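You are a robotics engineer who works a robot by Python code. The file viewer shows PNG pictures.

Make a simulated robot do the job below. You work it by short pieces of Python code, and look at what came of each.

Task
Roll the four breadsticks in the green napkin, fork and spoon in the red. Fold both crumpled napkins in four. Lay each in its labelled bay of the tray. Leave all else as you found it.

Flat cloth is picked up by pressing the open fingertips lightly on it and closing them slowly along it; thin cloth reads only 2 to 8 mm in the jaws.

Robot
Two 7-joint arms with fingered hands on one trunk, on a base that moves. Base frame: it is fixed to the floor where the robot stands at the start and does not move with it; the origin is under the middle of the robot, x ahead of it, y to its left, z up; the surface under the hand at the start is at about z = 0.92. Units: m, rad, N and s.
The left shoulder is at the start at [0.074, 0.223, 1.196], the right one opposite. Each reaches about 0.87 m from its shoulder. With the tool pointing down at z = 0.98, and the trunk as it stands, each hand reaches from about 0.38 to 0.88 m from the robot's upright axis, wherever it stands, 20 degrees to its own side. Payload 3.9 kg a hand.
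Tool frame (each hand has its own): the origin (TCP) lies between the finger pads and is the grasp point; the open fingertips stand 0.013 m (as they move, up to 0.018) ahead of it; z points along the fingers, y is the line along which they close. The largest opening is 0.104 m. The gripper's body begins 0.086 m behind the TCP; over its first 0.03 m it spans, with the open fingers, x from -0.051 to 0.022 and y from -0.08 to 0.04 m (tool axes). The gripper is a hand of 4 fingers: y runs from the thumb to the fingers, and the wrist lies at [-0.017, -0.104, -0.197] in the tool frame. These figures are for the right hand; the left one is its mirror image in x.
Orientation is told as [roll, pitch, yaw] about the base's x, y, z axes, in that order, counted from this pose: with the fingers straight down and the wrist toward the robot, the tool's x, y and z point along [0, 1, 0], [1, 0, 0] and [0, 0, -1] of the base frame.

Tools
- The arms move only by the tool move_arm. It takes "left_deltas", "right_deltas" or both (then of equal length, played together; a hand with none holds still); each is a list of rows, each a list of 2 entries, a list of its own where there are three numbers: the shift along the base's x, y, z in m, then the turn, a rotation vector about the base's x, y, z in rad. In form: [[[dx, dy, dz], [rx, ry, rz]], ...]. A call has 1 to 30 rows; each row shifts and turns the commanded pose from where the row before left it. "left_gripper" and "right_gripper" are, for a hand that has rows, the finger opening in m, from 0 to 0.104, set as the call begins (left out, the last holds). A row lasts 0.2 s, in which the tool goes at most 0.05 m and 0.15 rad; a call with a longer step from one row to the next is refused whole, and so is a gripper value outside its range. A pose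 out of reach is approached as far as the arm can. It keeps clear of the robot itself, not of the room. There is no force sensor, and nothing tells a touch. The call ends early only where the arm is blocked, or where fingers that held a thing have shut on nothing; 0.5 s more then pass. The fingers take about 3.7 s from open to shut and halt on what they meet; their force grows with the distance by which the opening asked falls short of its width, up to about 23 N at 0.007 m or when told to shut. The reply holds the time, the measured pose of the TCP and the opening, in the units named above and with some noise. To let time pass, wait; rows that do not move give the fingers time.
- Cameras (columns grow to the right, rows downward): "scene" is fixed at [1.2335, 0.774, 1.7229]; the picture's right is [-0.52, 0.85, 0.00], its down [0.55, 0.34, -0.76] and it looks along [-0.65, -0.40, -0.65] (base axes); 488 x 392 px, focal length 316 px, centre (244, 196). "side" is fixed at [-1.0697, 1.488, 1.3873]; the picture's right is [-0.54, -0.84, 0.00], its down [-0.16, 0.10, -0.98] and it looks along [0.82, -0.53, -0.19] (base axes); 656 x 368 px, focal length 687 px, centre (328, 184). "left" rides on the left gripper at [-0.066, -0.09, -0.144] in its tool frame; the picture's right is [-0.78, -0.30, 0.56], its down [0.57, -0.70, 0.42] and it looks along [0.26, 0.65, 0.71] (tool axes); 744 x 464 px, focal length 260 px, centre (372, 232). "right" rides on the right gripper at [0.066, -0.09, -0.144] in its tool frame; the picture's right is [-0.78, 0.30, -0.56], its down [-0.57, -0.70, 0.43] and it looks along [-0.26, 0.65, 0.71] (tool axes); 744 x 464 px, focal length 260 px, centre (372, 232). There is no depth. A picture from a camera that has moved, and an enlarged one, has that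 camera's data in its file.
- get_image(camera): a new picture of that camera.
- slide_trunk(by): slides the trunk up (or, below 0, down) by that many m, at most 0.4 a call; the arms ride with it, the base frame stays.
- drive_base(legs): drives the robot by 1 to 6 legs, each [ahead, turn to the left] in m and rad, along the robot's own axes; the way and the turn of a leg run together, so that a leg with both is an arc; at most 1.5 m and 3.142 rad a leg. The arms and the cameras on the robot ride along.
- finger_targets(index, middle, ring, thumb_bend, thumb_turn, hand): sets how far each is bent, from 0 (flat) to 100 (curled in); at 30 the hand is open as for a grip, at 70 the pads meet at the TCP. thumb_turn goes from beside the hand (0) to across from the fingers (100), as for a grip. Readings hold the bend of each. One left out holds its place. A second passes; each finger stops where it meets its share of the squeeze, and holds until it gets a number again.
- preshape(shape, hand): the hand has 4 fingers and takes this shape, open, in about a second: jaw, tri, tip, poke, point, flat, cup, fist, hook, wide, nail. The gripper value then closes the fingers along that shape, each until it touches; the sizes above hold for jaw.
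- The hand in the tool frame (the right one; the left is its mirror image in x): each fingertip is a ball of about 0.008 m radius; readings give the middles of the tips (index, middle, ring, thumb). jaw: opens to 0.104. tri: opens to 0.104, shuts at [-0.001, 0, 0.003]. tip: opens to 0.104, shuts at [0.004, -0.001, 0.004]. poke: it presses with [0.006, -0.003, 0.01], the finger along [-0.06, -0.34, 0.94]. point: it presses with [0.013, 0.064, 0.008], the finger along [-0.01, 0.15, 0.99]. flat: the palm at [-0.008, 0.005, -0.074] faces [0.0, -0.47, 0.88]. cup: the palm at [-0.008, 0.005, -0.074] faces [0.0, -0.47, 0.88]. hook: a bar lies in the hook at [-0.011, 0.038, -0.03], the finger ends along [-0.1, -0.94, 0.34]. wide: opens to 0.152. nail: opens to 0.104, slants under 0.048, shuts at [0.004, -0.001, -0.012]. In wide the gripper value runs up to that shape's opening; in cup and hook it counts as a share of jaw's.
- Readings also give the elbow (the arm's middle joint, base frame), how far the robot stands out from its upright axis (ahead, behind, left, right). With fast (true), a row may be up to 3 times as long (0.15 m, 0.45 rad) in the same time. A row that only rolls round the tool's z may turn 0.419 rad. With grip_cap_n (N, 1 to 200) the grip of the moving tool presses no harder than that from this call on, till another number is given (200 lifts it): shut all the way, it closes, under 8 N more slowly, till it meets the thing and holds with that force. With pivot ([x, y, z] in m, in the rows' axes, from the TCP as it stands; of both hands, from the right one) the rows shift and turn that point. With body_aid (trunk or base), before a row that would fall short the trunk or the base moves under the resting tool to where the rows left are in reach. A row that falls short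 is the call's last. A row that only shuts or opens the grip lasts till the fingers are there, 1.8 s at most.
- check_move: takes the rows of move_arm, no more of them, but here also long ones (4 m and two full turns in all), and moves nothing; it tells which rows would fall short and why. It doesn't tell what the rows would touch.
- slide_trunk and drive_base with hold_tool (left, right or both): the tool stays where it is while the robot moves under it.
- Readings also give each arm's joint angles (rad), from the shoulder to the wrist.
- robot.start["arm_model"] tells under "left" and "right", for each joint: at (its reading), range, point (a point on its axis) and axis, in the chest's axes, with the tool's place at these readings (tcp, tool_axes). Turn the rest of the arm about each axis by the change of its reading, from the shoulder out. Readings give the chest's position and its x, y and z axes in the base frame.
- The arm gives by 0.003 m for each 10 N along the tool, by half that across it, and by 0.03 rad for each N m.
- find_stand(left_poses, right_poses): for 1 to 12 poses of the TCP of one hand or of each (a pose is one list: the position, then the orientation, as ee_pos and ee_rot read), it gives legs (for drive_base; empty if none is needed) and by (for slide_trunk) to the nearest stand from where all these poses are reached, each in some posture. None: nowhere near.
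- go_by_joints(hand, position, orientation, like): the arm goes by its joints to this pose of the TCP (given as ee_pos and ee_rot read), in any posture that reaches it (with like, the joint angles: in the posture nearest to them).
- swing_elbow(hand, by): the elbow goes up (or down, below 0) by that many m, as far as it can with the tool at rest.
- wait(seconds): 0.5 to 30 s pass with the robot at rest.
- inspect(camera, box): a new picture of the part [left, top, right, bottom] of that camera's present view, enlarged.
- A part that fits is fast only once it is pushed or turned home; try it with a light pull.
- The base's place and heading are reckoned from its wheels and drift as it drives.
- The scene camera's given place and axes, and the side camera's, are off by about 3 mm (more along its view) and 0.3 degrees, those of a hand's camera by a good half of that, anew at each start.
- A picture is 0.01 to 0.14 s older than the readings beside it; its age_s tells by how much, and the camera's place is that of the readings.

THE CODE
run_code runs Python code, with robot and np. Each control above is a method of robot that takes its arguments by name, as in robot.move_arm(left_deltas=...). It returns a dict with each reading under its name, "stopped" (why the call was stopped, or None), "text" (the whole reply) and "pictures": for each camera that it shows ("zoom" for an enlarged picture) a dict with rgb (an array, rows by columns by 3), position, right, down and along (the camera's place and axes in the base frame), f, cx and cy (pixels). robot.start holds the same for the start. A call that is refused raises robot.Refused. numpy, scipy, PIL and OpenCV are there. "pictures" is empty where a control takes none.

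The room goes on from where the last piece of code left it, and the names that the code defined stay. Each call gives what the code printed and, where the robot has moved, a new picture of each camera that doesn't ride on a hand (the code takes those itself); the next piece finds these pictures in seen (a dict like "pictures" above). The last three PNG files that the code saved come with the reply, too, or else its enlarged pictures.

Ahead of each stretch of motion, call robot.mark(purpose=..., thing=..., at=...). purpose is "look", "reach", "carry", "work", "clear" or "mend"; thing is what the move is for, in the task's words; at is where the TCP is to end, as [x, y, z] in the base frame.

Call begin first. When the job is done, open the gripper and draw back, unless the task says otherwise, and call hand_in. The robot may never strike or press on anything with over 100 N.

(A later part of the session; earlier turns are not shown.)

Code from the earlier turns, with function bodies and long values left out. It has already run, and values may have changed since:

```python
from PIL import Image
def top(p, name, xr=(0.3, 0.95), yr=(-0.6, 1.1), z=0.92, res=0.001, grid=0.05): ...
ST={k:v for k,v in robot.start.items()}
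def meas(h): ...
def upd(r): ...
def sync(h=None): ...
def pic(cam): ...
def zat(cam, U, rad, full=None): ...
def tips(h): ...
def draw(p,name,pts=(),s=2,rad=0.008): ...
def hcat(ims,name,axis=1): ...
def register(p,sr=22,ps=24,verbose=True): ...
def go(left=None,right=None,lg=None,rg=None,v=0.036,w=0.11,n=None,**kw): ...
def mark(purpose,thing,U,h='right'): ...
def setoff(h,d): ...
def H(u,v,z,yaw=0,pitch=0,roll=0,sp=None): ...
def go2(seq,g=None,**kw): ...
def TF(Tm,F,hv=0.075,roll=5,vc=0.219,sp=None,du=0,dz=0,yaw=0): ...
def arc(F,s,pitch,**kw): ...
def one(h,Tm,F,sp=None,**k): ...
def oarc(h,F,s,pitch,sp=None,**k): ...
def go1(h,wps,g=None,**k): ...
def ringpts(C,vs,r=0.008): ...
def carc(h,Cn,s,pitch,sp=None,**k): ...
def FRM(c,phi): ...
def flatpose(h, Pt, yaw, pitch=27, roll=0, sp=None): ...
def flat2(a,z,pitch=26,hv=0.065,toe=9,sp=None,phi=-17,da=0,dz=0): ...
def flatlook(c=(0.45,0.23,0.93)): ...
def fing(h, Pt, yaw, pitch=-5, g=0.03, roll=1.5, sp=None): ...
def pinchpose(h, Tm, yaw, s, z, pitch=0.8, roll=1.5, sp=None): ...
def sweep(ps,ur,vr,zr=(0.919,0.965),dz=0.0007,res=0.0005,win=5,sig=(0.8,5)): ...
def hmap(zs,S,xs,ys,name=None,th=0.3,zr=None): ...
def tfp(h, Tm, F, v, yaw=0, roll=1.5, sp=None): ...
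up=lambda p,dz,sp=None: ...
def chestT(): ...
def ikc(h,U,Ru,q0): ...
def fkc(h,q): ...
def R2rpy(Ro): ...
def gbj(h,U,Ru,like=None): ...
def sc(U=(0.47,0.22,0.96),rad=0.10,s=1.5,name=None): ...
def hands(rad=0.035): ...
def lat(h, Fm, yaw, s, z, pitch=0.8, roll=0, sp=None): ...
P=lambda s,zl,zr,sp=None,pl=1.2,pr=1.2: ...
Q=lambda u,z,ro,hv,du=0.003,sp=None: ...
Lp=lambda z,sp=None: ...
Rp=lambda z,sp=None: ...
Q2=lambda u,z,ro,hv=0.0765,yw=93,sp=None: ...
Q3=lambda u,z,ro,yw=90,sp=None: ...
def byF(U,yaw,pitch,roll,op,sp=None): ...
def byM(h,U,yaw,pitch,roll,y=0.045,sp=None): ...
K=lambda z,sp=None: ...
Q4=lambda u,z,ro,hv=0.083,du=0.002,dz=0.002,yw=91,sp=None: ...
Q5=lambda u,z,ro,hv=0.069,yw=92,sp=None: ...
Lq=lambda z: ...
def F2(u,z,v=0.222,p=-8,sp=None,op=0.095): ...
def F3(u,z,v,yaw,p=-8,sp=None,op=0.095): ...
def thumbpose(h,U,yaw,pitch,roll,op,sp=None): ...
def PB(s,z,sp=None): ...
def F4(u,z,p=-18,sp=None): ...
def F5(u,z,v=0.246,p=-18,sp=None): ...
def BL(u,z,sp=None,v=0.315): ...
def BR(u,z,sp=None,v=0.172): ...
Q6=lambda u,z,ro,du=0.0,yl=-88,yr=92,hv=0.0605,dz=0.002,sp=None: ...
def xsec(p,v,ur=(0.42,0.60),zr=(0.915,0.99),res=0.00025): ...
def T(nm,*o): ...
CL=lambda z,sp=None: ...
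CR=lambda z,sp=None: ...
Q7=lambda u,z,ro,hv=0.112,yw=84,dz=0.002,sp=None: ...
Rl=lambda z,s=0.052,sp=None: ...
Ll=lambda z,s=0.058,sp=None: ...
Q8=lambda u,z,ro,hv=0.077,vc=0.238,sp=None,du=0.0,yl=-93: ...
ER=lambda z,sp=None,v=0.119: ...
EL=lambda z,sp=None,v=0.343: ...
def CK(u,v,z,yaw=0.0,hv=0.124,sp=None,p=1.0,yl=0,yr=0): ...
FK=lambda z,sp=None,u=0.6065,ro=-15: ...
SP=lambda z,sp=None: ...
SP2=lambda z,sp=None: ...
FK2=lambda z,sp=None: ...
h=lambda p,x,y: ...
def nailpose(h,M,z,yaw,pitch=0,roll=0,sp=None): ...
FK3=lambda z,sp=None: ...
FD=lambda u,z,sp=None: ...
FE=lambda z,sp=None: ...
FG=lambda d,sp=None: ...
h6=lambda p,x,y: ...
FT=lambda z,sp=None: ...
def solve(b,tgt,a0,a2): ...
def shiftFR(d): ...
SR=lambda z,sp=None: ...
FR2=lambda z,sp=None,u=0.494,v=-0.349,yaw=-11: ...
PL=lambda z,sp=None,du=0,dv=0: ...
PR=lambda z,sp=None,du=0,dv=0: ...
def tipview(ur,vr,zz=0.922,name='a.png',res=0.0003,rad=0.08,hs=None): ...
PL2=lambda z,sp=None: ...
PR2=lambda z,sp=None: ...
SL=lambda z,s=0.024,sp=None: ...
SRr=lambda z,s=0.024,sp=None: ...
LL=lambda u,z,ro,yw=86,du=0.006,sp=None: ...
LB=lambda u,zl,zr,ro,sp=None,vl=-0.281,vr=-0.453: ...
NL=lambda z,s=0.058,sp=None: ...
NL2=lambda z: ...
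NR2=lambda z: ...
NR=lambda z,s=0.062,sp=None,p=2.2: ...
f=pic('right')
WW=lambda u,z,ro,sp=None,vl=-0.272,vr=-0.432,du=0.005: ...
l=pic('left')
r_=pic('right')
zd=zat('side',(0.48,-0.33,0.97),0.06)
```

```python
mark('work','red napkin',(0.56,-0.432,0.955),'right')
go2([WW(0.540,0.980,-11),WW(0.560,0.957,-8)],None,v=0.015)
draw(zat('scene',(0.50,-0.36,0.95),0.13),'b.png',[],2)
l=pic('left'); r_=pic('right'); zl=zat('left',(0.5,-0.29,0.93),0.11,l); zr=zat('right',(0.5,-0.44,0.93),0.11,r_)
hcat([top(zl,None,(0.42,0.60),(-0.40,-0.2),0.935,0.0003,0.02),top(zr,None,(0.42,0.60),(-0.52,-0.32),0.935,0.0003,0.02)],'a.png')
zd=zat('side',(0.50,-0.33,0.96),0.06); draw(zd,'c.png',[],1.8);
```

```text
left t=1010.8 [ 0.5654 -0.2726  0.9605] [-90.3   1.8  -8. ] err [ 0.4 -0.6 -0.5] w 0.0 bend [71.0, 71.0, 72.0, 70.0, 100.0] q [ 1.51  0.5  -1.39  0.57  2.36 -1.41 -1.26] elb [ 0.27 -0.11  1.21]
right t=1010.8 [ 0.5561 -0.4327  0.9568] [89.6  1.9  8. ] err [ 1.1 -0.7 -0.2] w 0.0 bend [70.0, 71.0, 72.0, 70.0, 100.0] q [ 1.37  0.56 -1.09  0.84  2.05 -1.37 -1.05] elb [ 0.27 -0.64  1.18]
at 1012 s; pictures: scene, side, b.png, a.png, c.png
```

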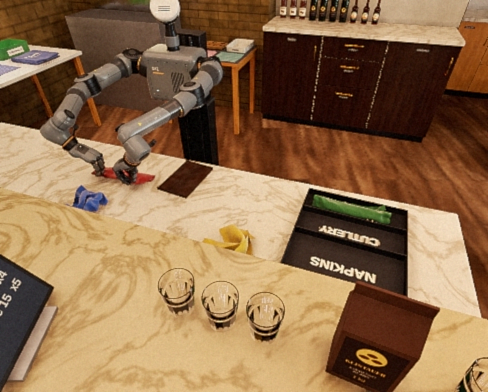

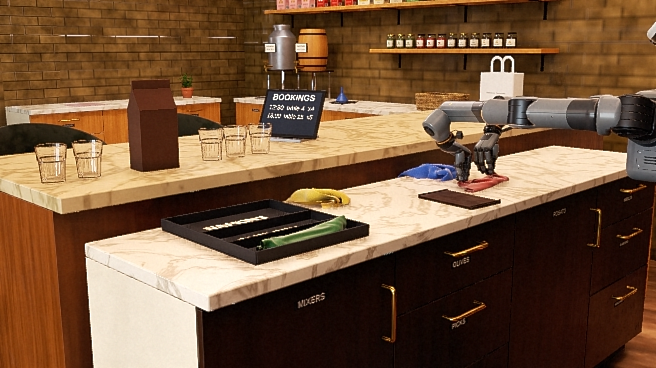

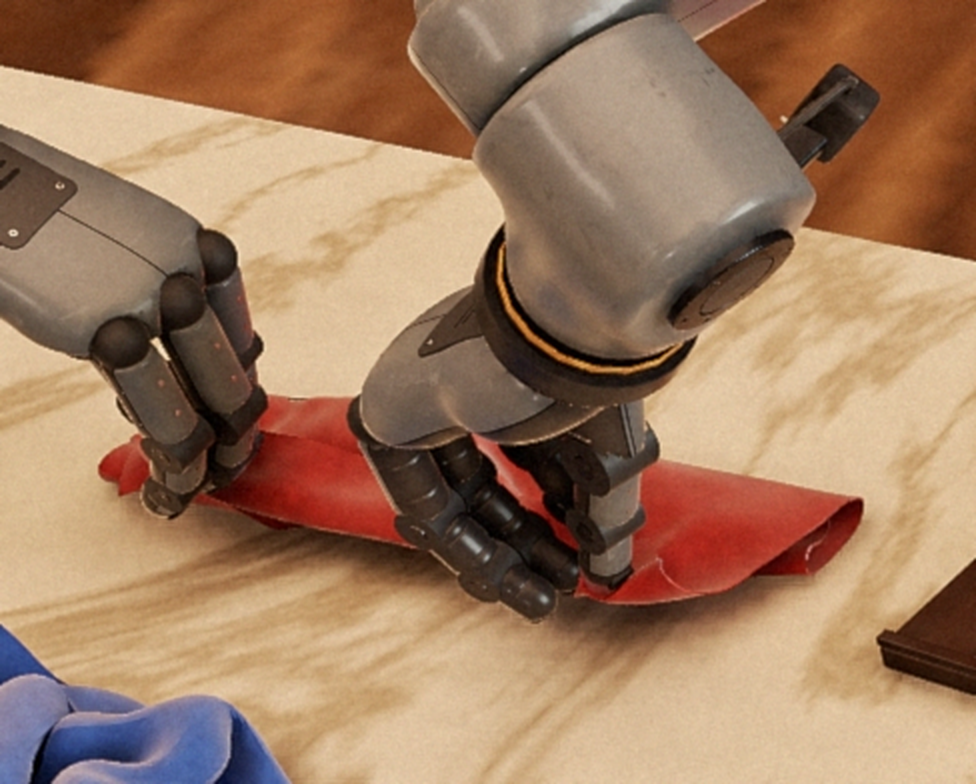

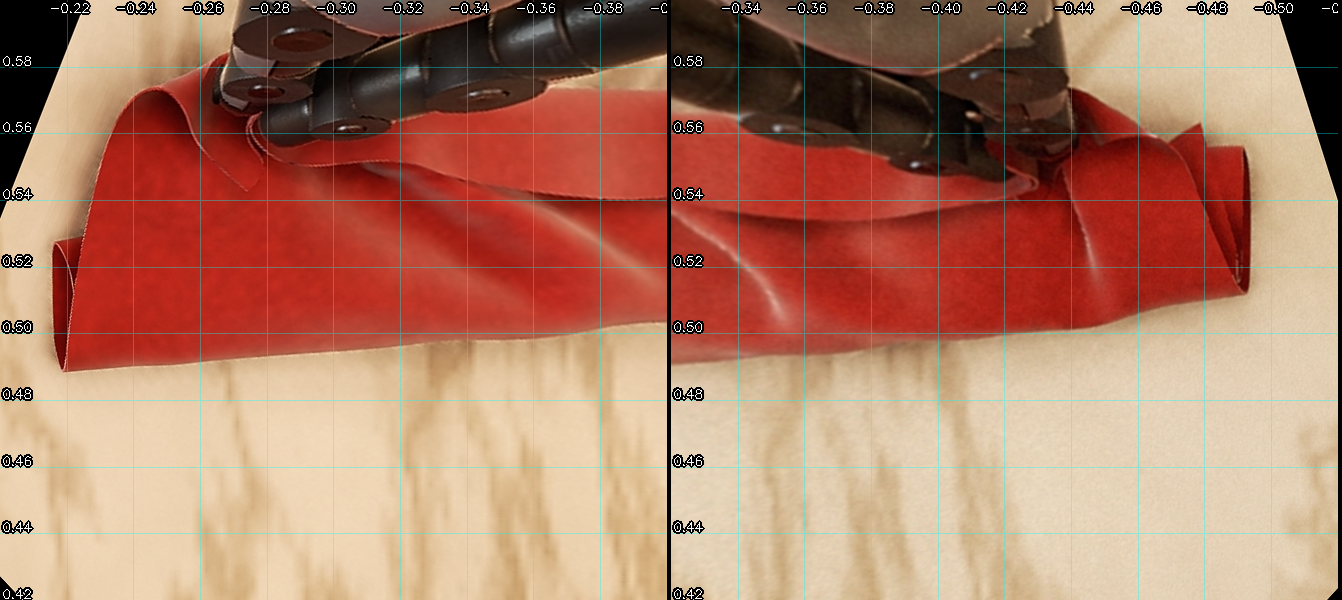

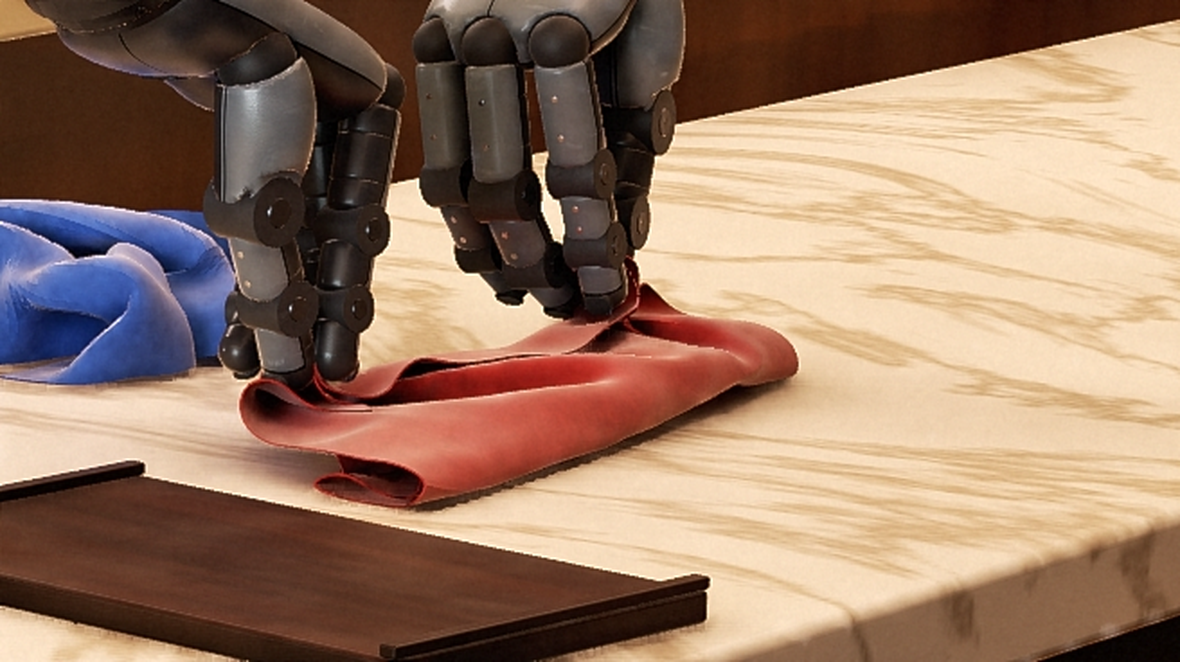

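```python
mark('clear','red napkin',(0.51,-0.432,0.99),'right')
r=upd(robot.move_arm(left_deltas=[[[0,0,0],[0,0,0]]],right_deltas=[[[0,0,0],[0,0,0]]],left_gripper=0.028,right_gripper=0.028)); sync()
go2([WW(0.558,0.985,-5),WW(0.515,0.992,3)],None,v=0.02)
draw(zat('scene',(0.53,-0.36,0.95),0.13),'b.png',[],2)
l=pic('left'); r_=pic('right'); zl=zat('left',(0.53,-0.29,0.93),0.11,l); zr=zat('right',(0.53,-0.44,0.93),0.11,r_)
hcat([top(zl,None,(0.46,0.64),(-0.40,-0.2),0.935,0.0003,0.02),top(zr,None,(0.46,0.64),(-0.52,-0.32),0.935,0.0003,0.02)],'a.png')
zd=zat('side',(0.53,-0.33,0.95),0.06); draw(zd,'c.png',[],1.8);
```

```text
left t=1015.6 [ 0.5189 -0.2716  0.9961] [-89.6   1.4   3.1] err [-1.1  0.4  0.1] w 0.0274 bend [59.0, 59.0, 59.0, 60.0, 100.0] q [ 1.6   0.97 -1.54  1.42  2.36 -0.98 -1.07] elb [0.22 0.   1.27]
right t=1015.6 [ 0.5097 -0.4311  0.9928] [90.1  2.  -3.1] err [-0.3  0.9  0.8] w 0.0276 bend [59.0, 59.0, 59.0, 59.0, 100.0] q [ 1.28  0.92 -1.1   1.52  1.96 -1.1  -0.83] elb [ 0.23 -0.74  1.2 ]
at 1017 s; pictures: scene, side, b.png, a.png, c.png
```

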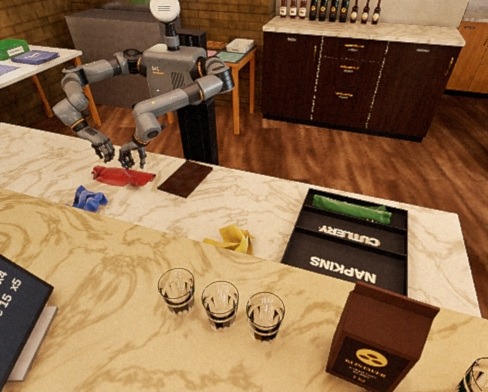

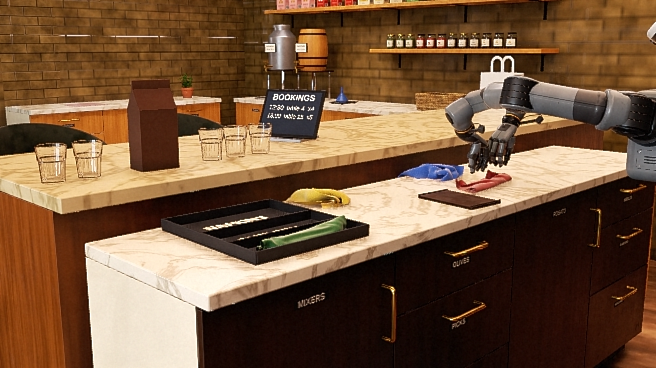

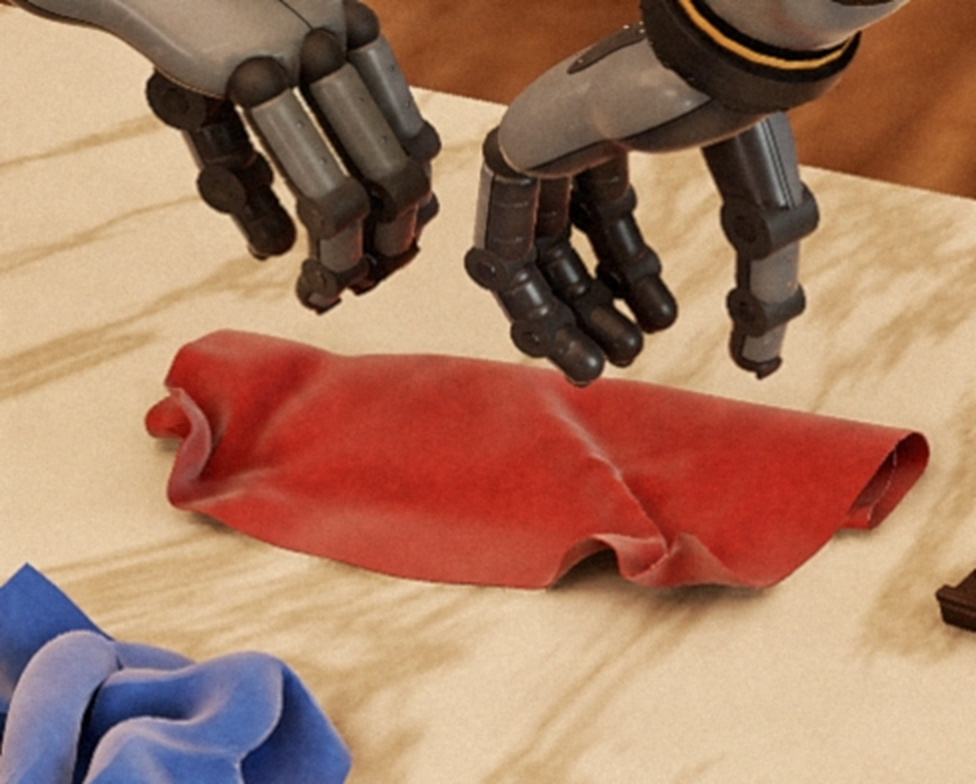

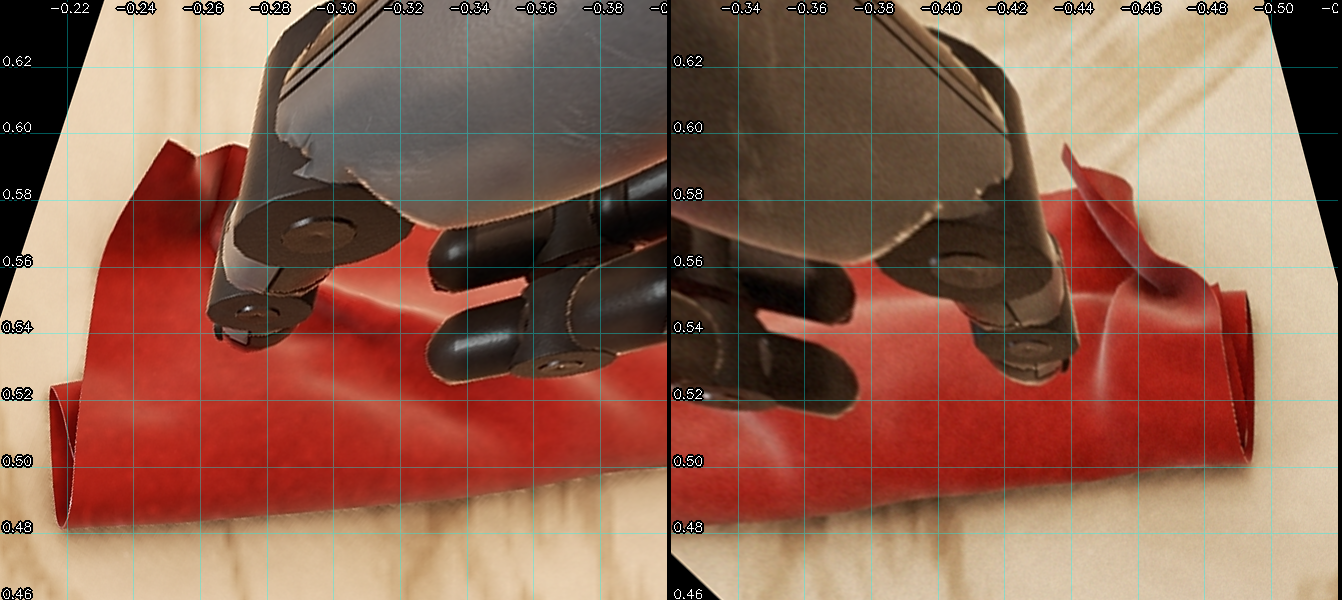

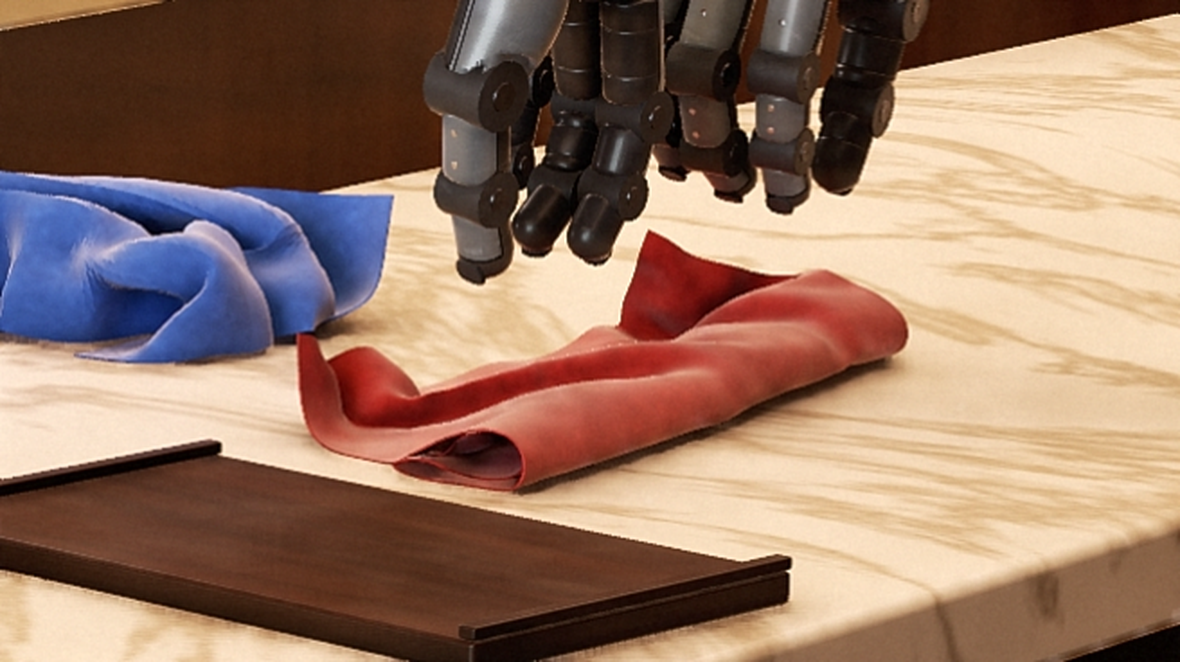

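```python
CR=lambda zl,zr,sp=None,ul=0.504,ur=0.526,vl=-0.234,vr=-0.474:(H(ul,vl,zl,5,1,-3,sp),H(ur,vr,zr,6,1,3,sp))
mark('reach','red roll',(0.526,-0.474,0.935),'right')
go2([(H(0.51,-0.245,0.995,-40,1,0),H(0.52,-0.46,0.993,45,1,0)),CR(0.968,0.968)],0.062,w=0.13,grip_cap_n=14)
tipview(0.075,0.07,0.928,res=0.00025)
draw(zat('scene',(0.53,-0.36,0.95),0.13),'b.png',[],2)
cl=register(pic('left')); cr=register(pic('right'))
```

```text
left t=1020.4 [ 0.5037 -0.234   0.9686] [ 5.1  1.  -2.9] err [-0.3  0.   0.6] w 0.0616 bend [47.0, 46.0, 46.0, 46.0, 99.0] q [ 1.87  1.12 -2.11  2.03  0.9  -0.8   1.76] elb [0.19 0.02 1.33]
right t=1020.4 [ 0.5259 -0.4736  0.9688] [6.2 0.9 2.9] err [-0.1  0.4  0.8] w 0.0621 bend [46.0, 47.0, 46.0, 46.0, 100.0] q [ 1.26  1.08 -1.36  1.92  0.88 -1.03  1.25] elb [ 0.2  -0.77  1.2 ]
n 29 span [ 0.65 -0.47] [ 0.73 -0.22] median shift mm [-14.9  -8.6] cam mm [-5.7 -3.3 -5.7] rot deg [-0.02  0.1  -0.83] rms 0.3
n 75 span [ 0.53 -0.7 ] [ 0.73 -0.2 ] median shift mm [0.3 4.4] cam mm [4.2 3.2 1.4] rot deg [-0.25  0.3   0.62] rms 0.19
at 1022 s; pictures: scene, side, a.png, b.png
```

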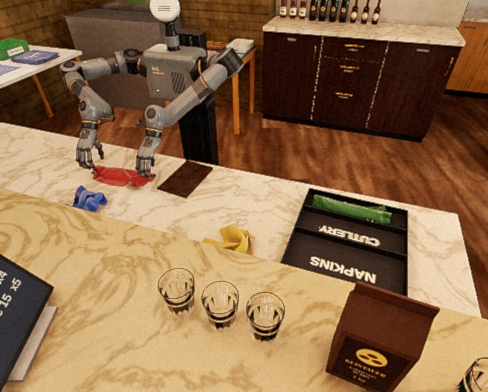

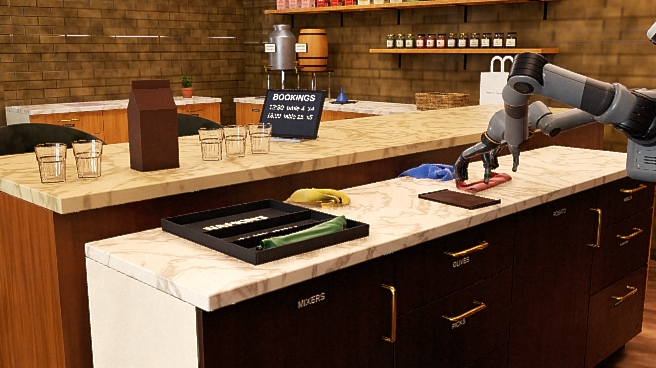

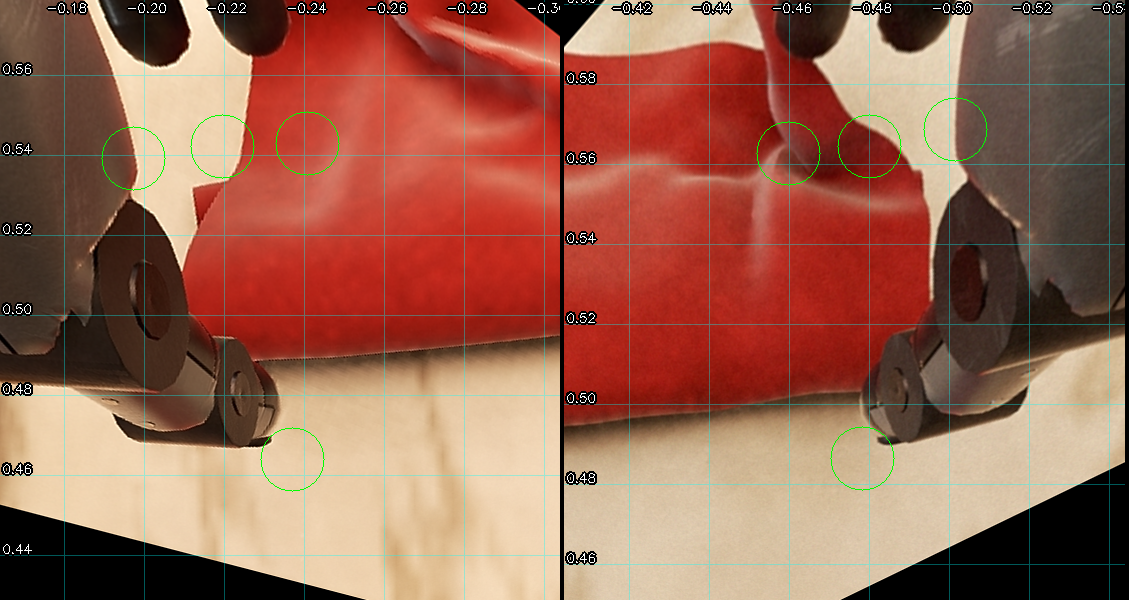

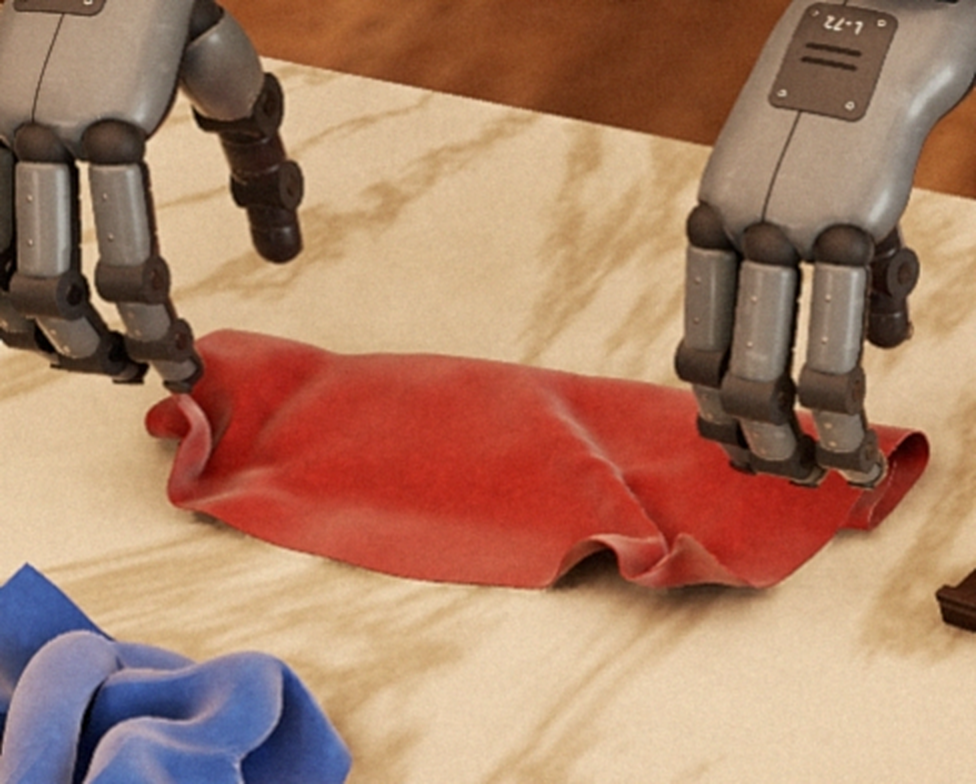

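```python
CR=lambda zl,zr,sp=None,ul=0.510,ur=0.532,vl=-0.229,vr=-0.478:(H(ul,vl,zl,3,1,-3,sp),H(ur,vr,zr,1,1,3,sp))
go2([CR(0.937,0.9335,0.010)],None)
im0=hands(0.05)
draw(zat('scene',(0.53,-0.36,0.95),0.13),'b.png',[],2)
Image.fromarray(np.array(im0)).save('a.png')
```

```text
left t=1026.7 [ 0.5095 -0.229   0.9381] [ 3.2  1.2 -2.6] err [-0.5  0.   1.1] w 0.0614 bend [47.0, 46.0, 46.0, 46.0, 99.0] q [ 1.79  1.09 -2.11  1.98  0.81 -0.75  1.77] elb [0.2  0.02 1.31]
right t=1026.7 [ 0.532  -0.4778  0.9336] [1.1 0.9 3. ] err [0.  0.2 0.1] w 0.0621 bend [46.0, 47.0, 46.0, 46.0, 100.0] q [ 1.2   1.02 -1.38  1.87  0.78 -1.04  1.36] elb [ 0.2  -0.77  1.18]
at 1027 s; pictures: scene, side, b.png, a.png
```

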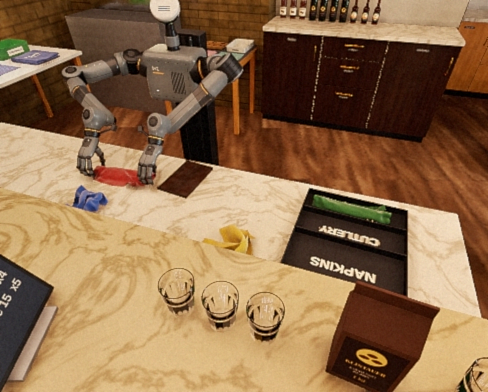

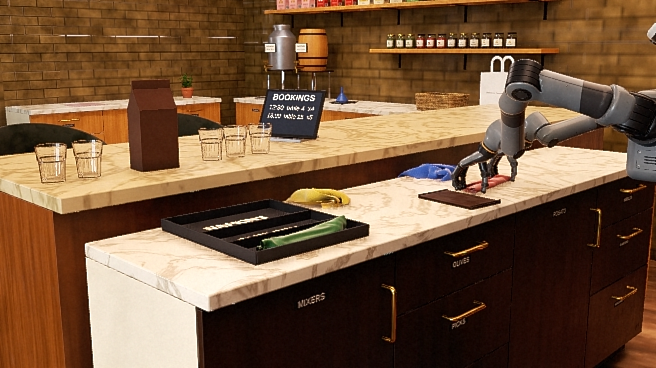

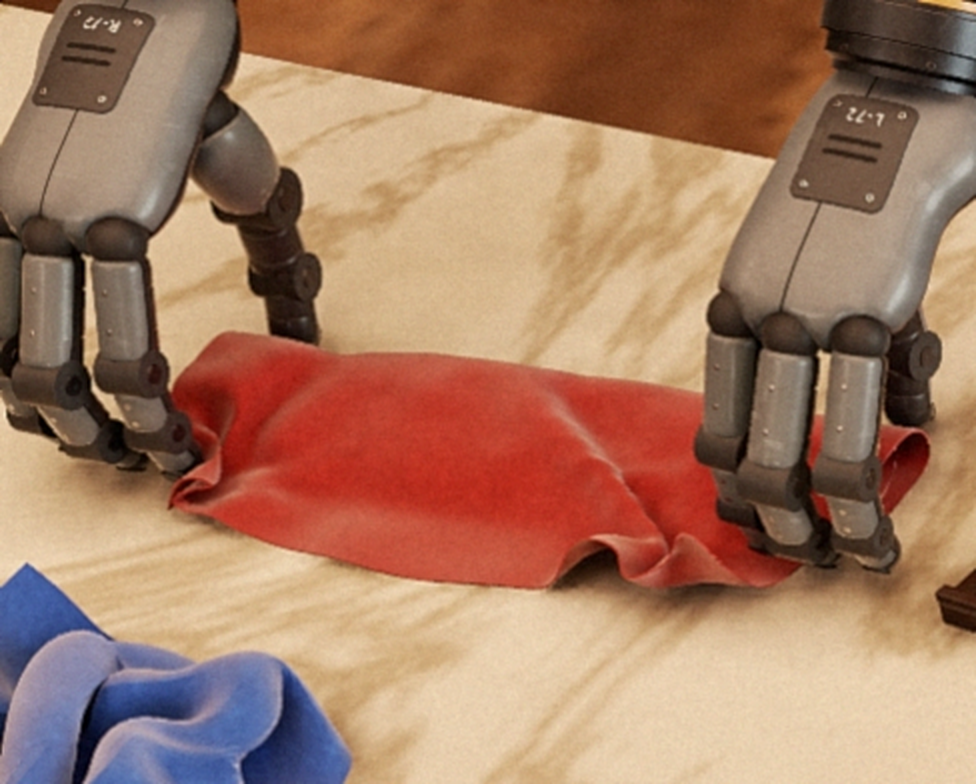

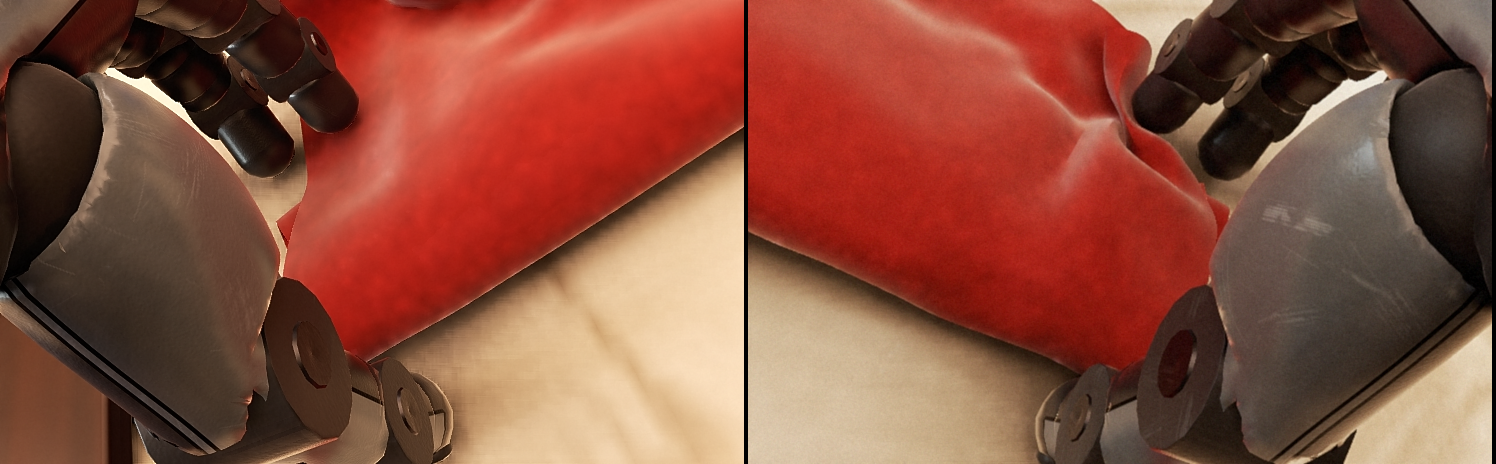

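```python
go2([CR(0.9372,0.933)],0.0,n=11,grip_cap_n=14)
print(ST['left_fingertips'],ST['right_fingertips'])
im0=hands(0.06); Image.fromarray(np.array(im0)).save('a.png')
draw(zat('scene',(0.53,-0.36,0.95),0.13),'b.png',[],2)
zd=zat('side',(0.53,-0.33,0.95),0.06); draw(zd,'c.png',[],1.8);
```

```text
left t=1035.3 [ 0.5094 -0.2294  0.939 ] [ 3.2  1.1 -2.8] err [-0.6 -0.4  1.8] w 0.0 bend [69.0, 71.0, 72.0, 70.0, 100.0] q [ 1.79  1.09 -2.11  1.98  0.82 -0.75  1.77] elb [0.2  0.02 1.31]
right t=1035.3 [ 0.5316 -0.4776  0.9345] [1.2 0.9 3. ] err [-0.4  0.4  1.5] w 0.0 bend [70.0, 70.0, 72.0, 70.0, 100.0] q [ 1.2   1.02 -1.38  1.87  0.78 -1.04  1.36] elb [ 0.2  -0.77  1.18]
[[-0.0071, 0.0036, 0.0042], [0.0103, 0.0025, 0.0049], [0.0289, 0.0005, 0.0001], [0.0011, -0.0116, 0.0038]] [[0.0071, 0.0037, 0.0036], [-0.011, 0.0046, 0.0055], [-0.0287, 0.0016, 0.0004], [-0.0004, -0.0119, 0.0038]]
at 1035 s; pictures: scene, side, a.png, b.png, c.png
```

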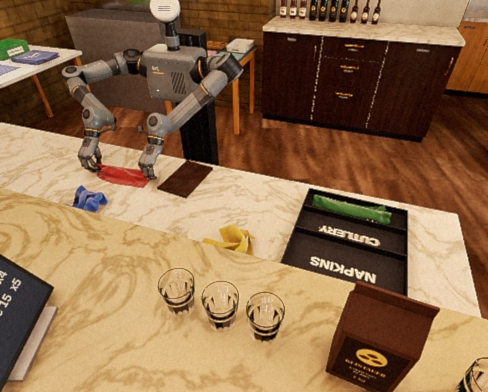

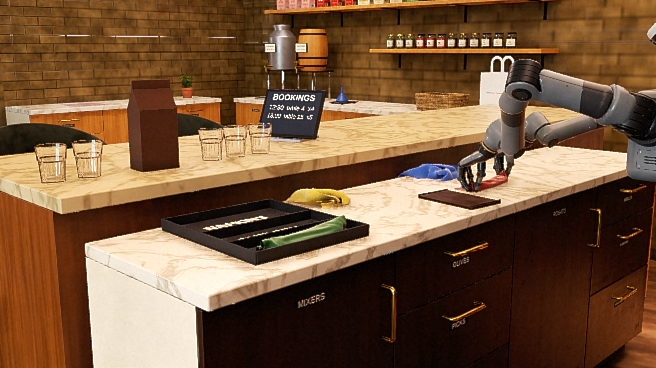

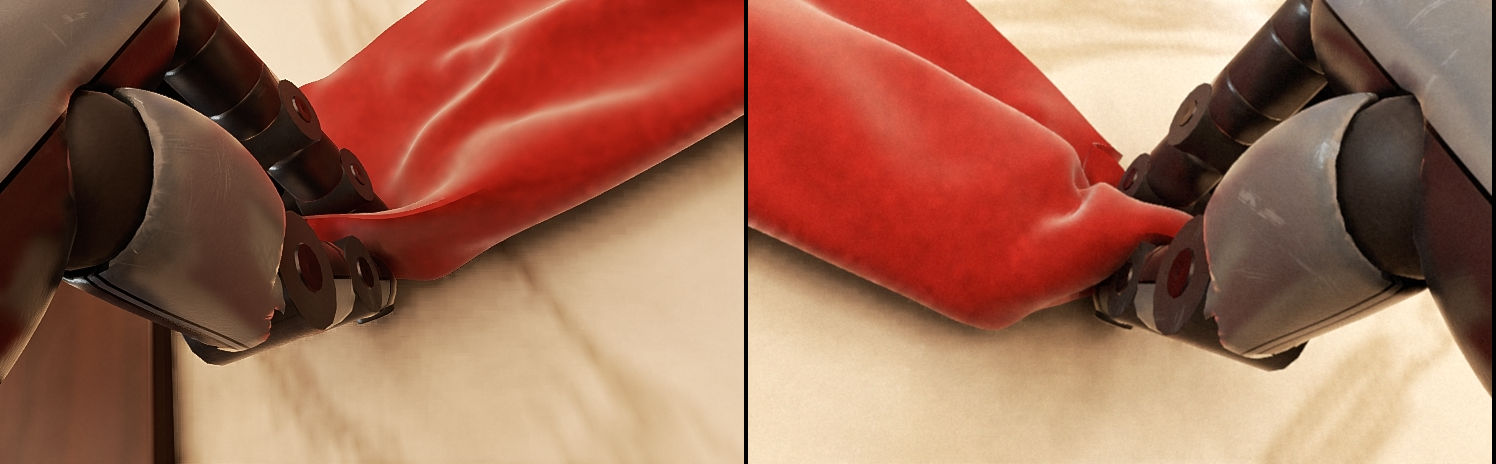

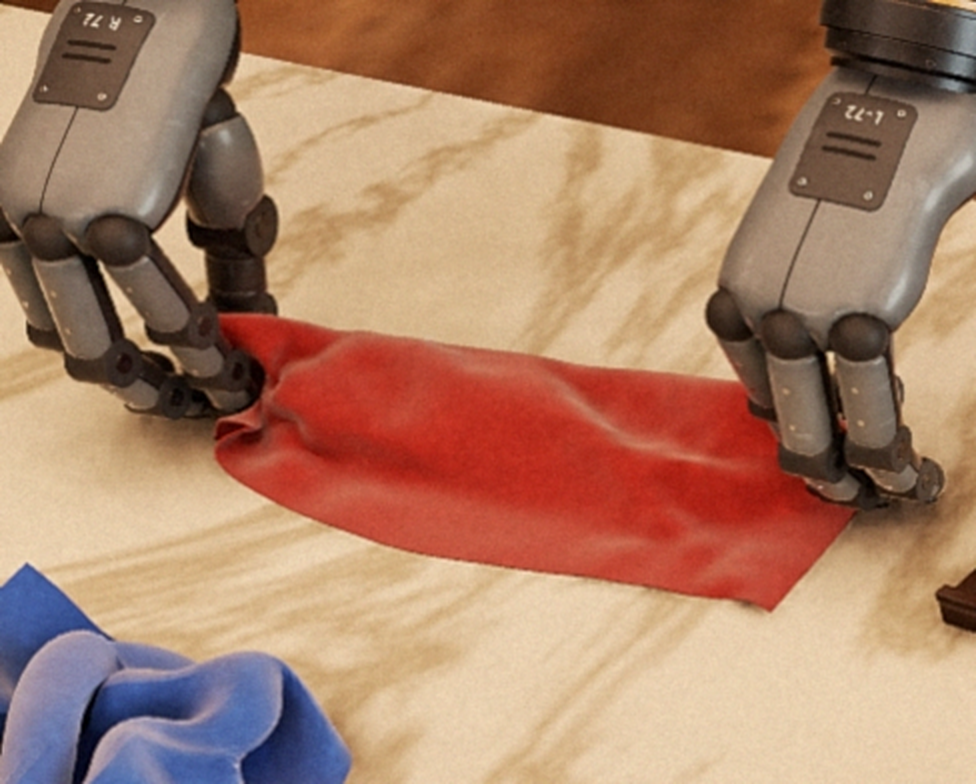

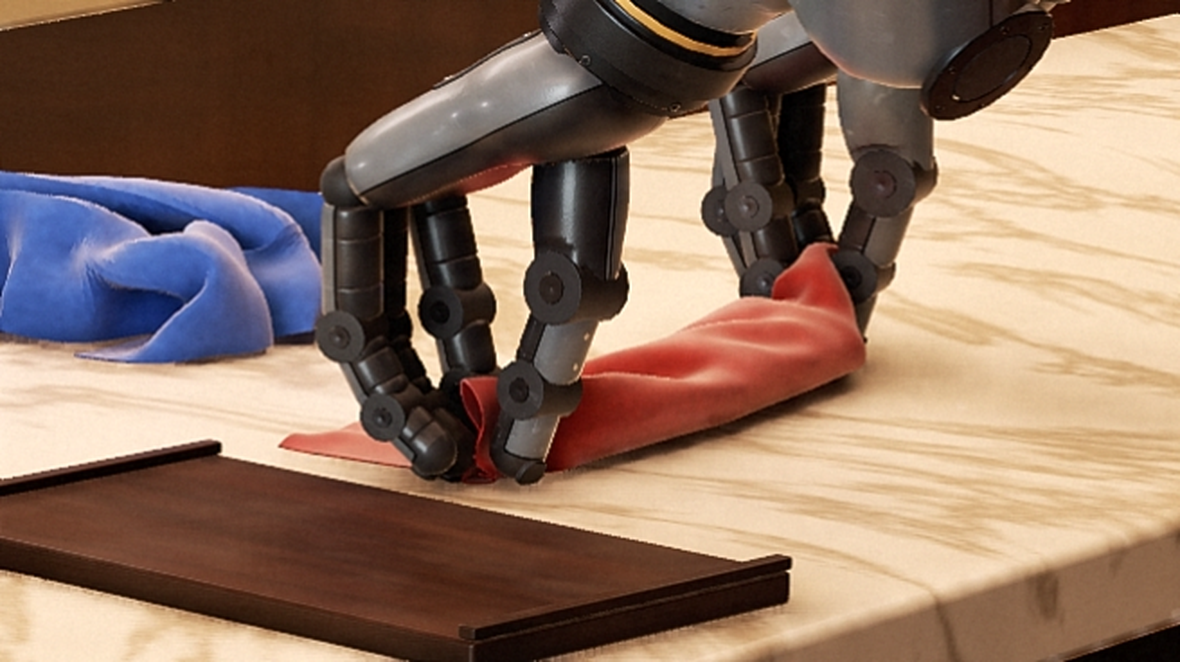

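```python
mark('carry','red roll',(0.52,-0.478,0.975),'right')
go2([CR(0.979,0.975,0.008,ul=0.513,ur=0.527,vl=-0.230,vr=-0.477)],0.0,grip_cap_n=20)
im0=hands(0.07); Image.fromarray(np.array(im0)).save('a.png')
draw(zat('scene',(0.53,-0.36,0.96),0.13),'b.png',[],2)
zd=zat('side',(0.53,-0.33,0.96),0.06); draw(zd,'c.png',[],1.8);
```

```text
left t=1037.2 [ 0.512  -0.2297  0.9788] [ 3.2  0.9 -2.9] err [-1.   0.3 -0.2] w 0.0 bend [69.0, 71.0, 72.0, 70.0, 100.0] q [ 1.89  1.13 -2.11  2.01  0.95 -0.77  1.68] elb [0.19 0.02 1.33]
right t=1037.2 [ 0.528  -0.4765  0.9758] [1.1 0.9 2.9] err [1.  0.5 0.8] w 0.0 bend [70.0, 71.0, 72.0, 70.0, 100.0] q [ 1.28  1.07 -1.36  1.92  0.87 -1.09  1.34] elb [ 0.2  -0.77  1.21]
at 1037 s; pictures: scene, side, a.png, b.png, c.png
```

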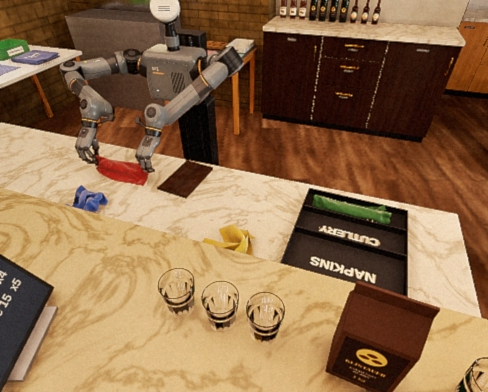

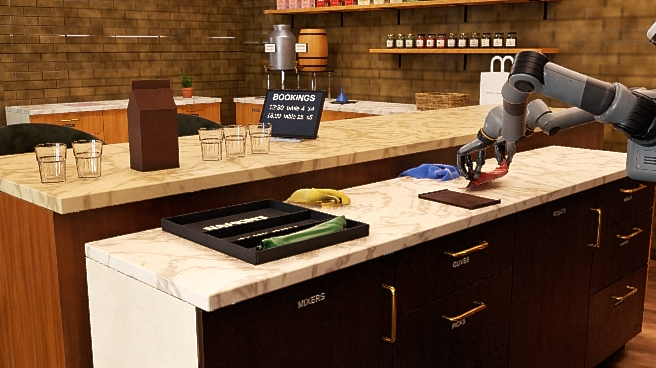

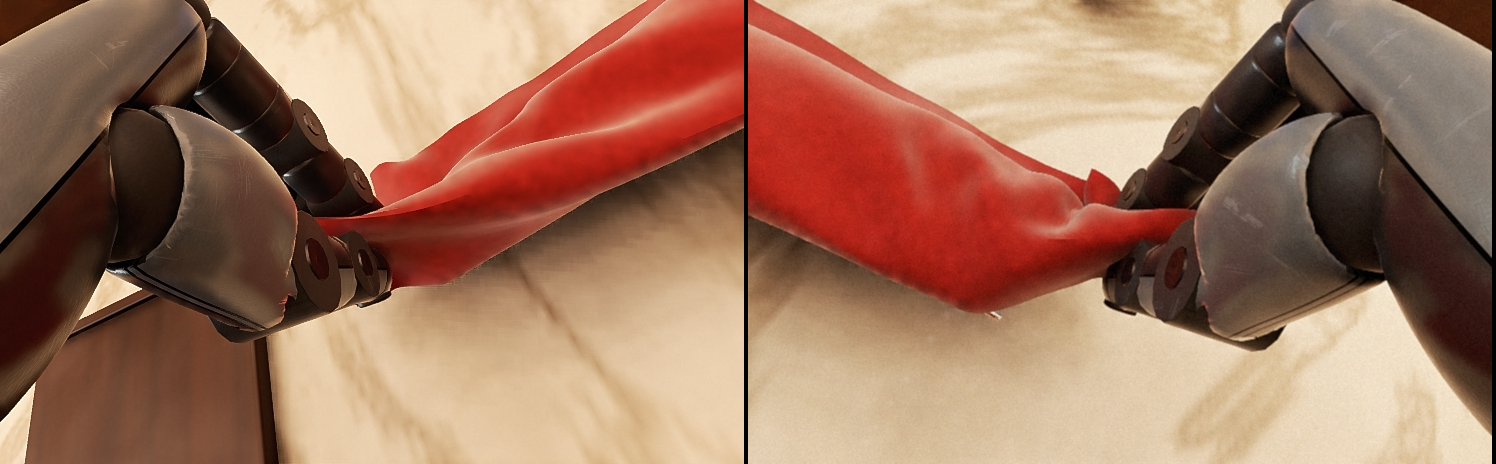

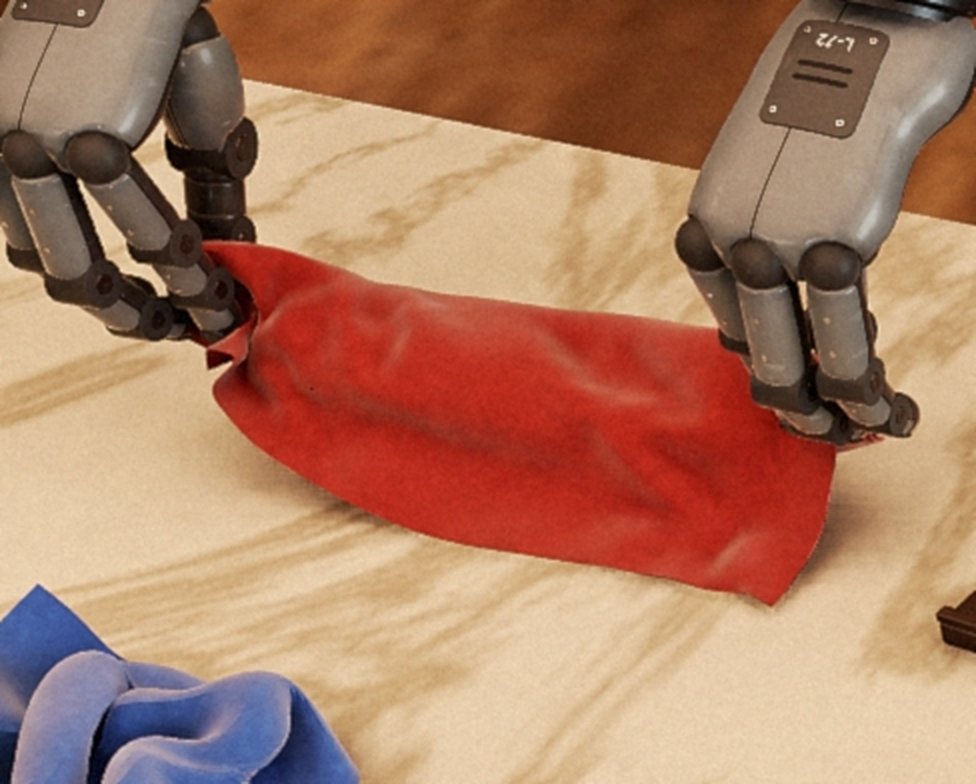

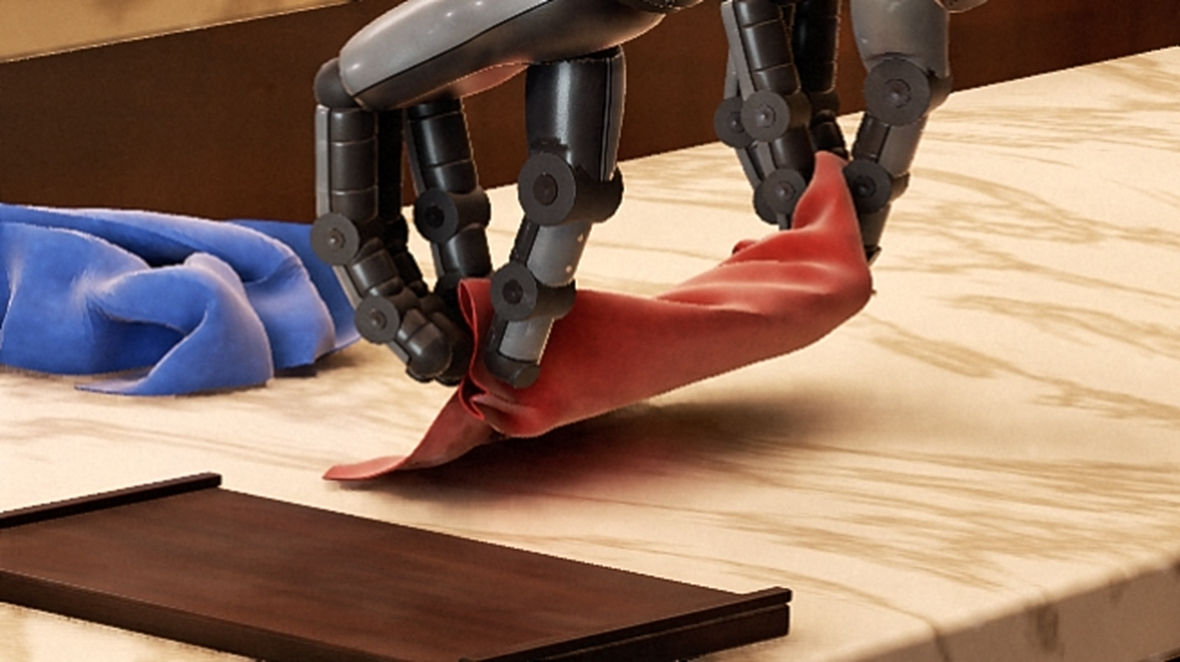

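```python
f=pic('right'); a0=draw(zat('right',meas('right')[0]+[-0.01,0.03,-0.02],0.04,f),None,[],1)
go2([CR(1.063,1.06,0.025,ul=0.455,ur=0.455,vl=-0.2375,vr=-0.4845)],None)
f=pic('right'); a1=draw(zat('right',meas('right')[0]+[-0.01,0.03,-0.02],0.04,f),None,[],1)
hcat([a0,a1],'a.png')
draw(zat('scene',(0.46,-0.36,1.03),0.13),'b.png',[],2)
zd=zat('side',(0.46,-0.33,1.03),0.06); draw(zd,'c.png',[],1.8);
```

```text
left t=1039.2 [ 0.4546 -0.238   1.0629] [ 3.2  0.8 -3.1] err [-0.4 -0.5 -0.1] w 0.0 bend [69.0, 71.0, 72.0, 70.0, 100.0] q [ 2.1   1.31 -2.06  2.25  1.14 -0.92  1.6 ] elb [0.13 0.05 1.37]
right t=1039.2 [ 0.4551 -0.4839  1.0607] [1.1 1.  2.9] err [0.1 0.6 0.7] w 0.0 bend [70.0, 71.0, 72.0, 70.0, 100.0] q [ 1.35  1.28 -1.22  2.24  1.03 -1.26  1.37] elb [ 0.17 -0.8   1.25]
at 1040 s; pictures: scene, side, a.png, b.png, c.png
```

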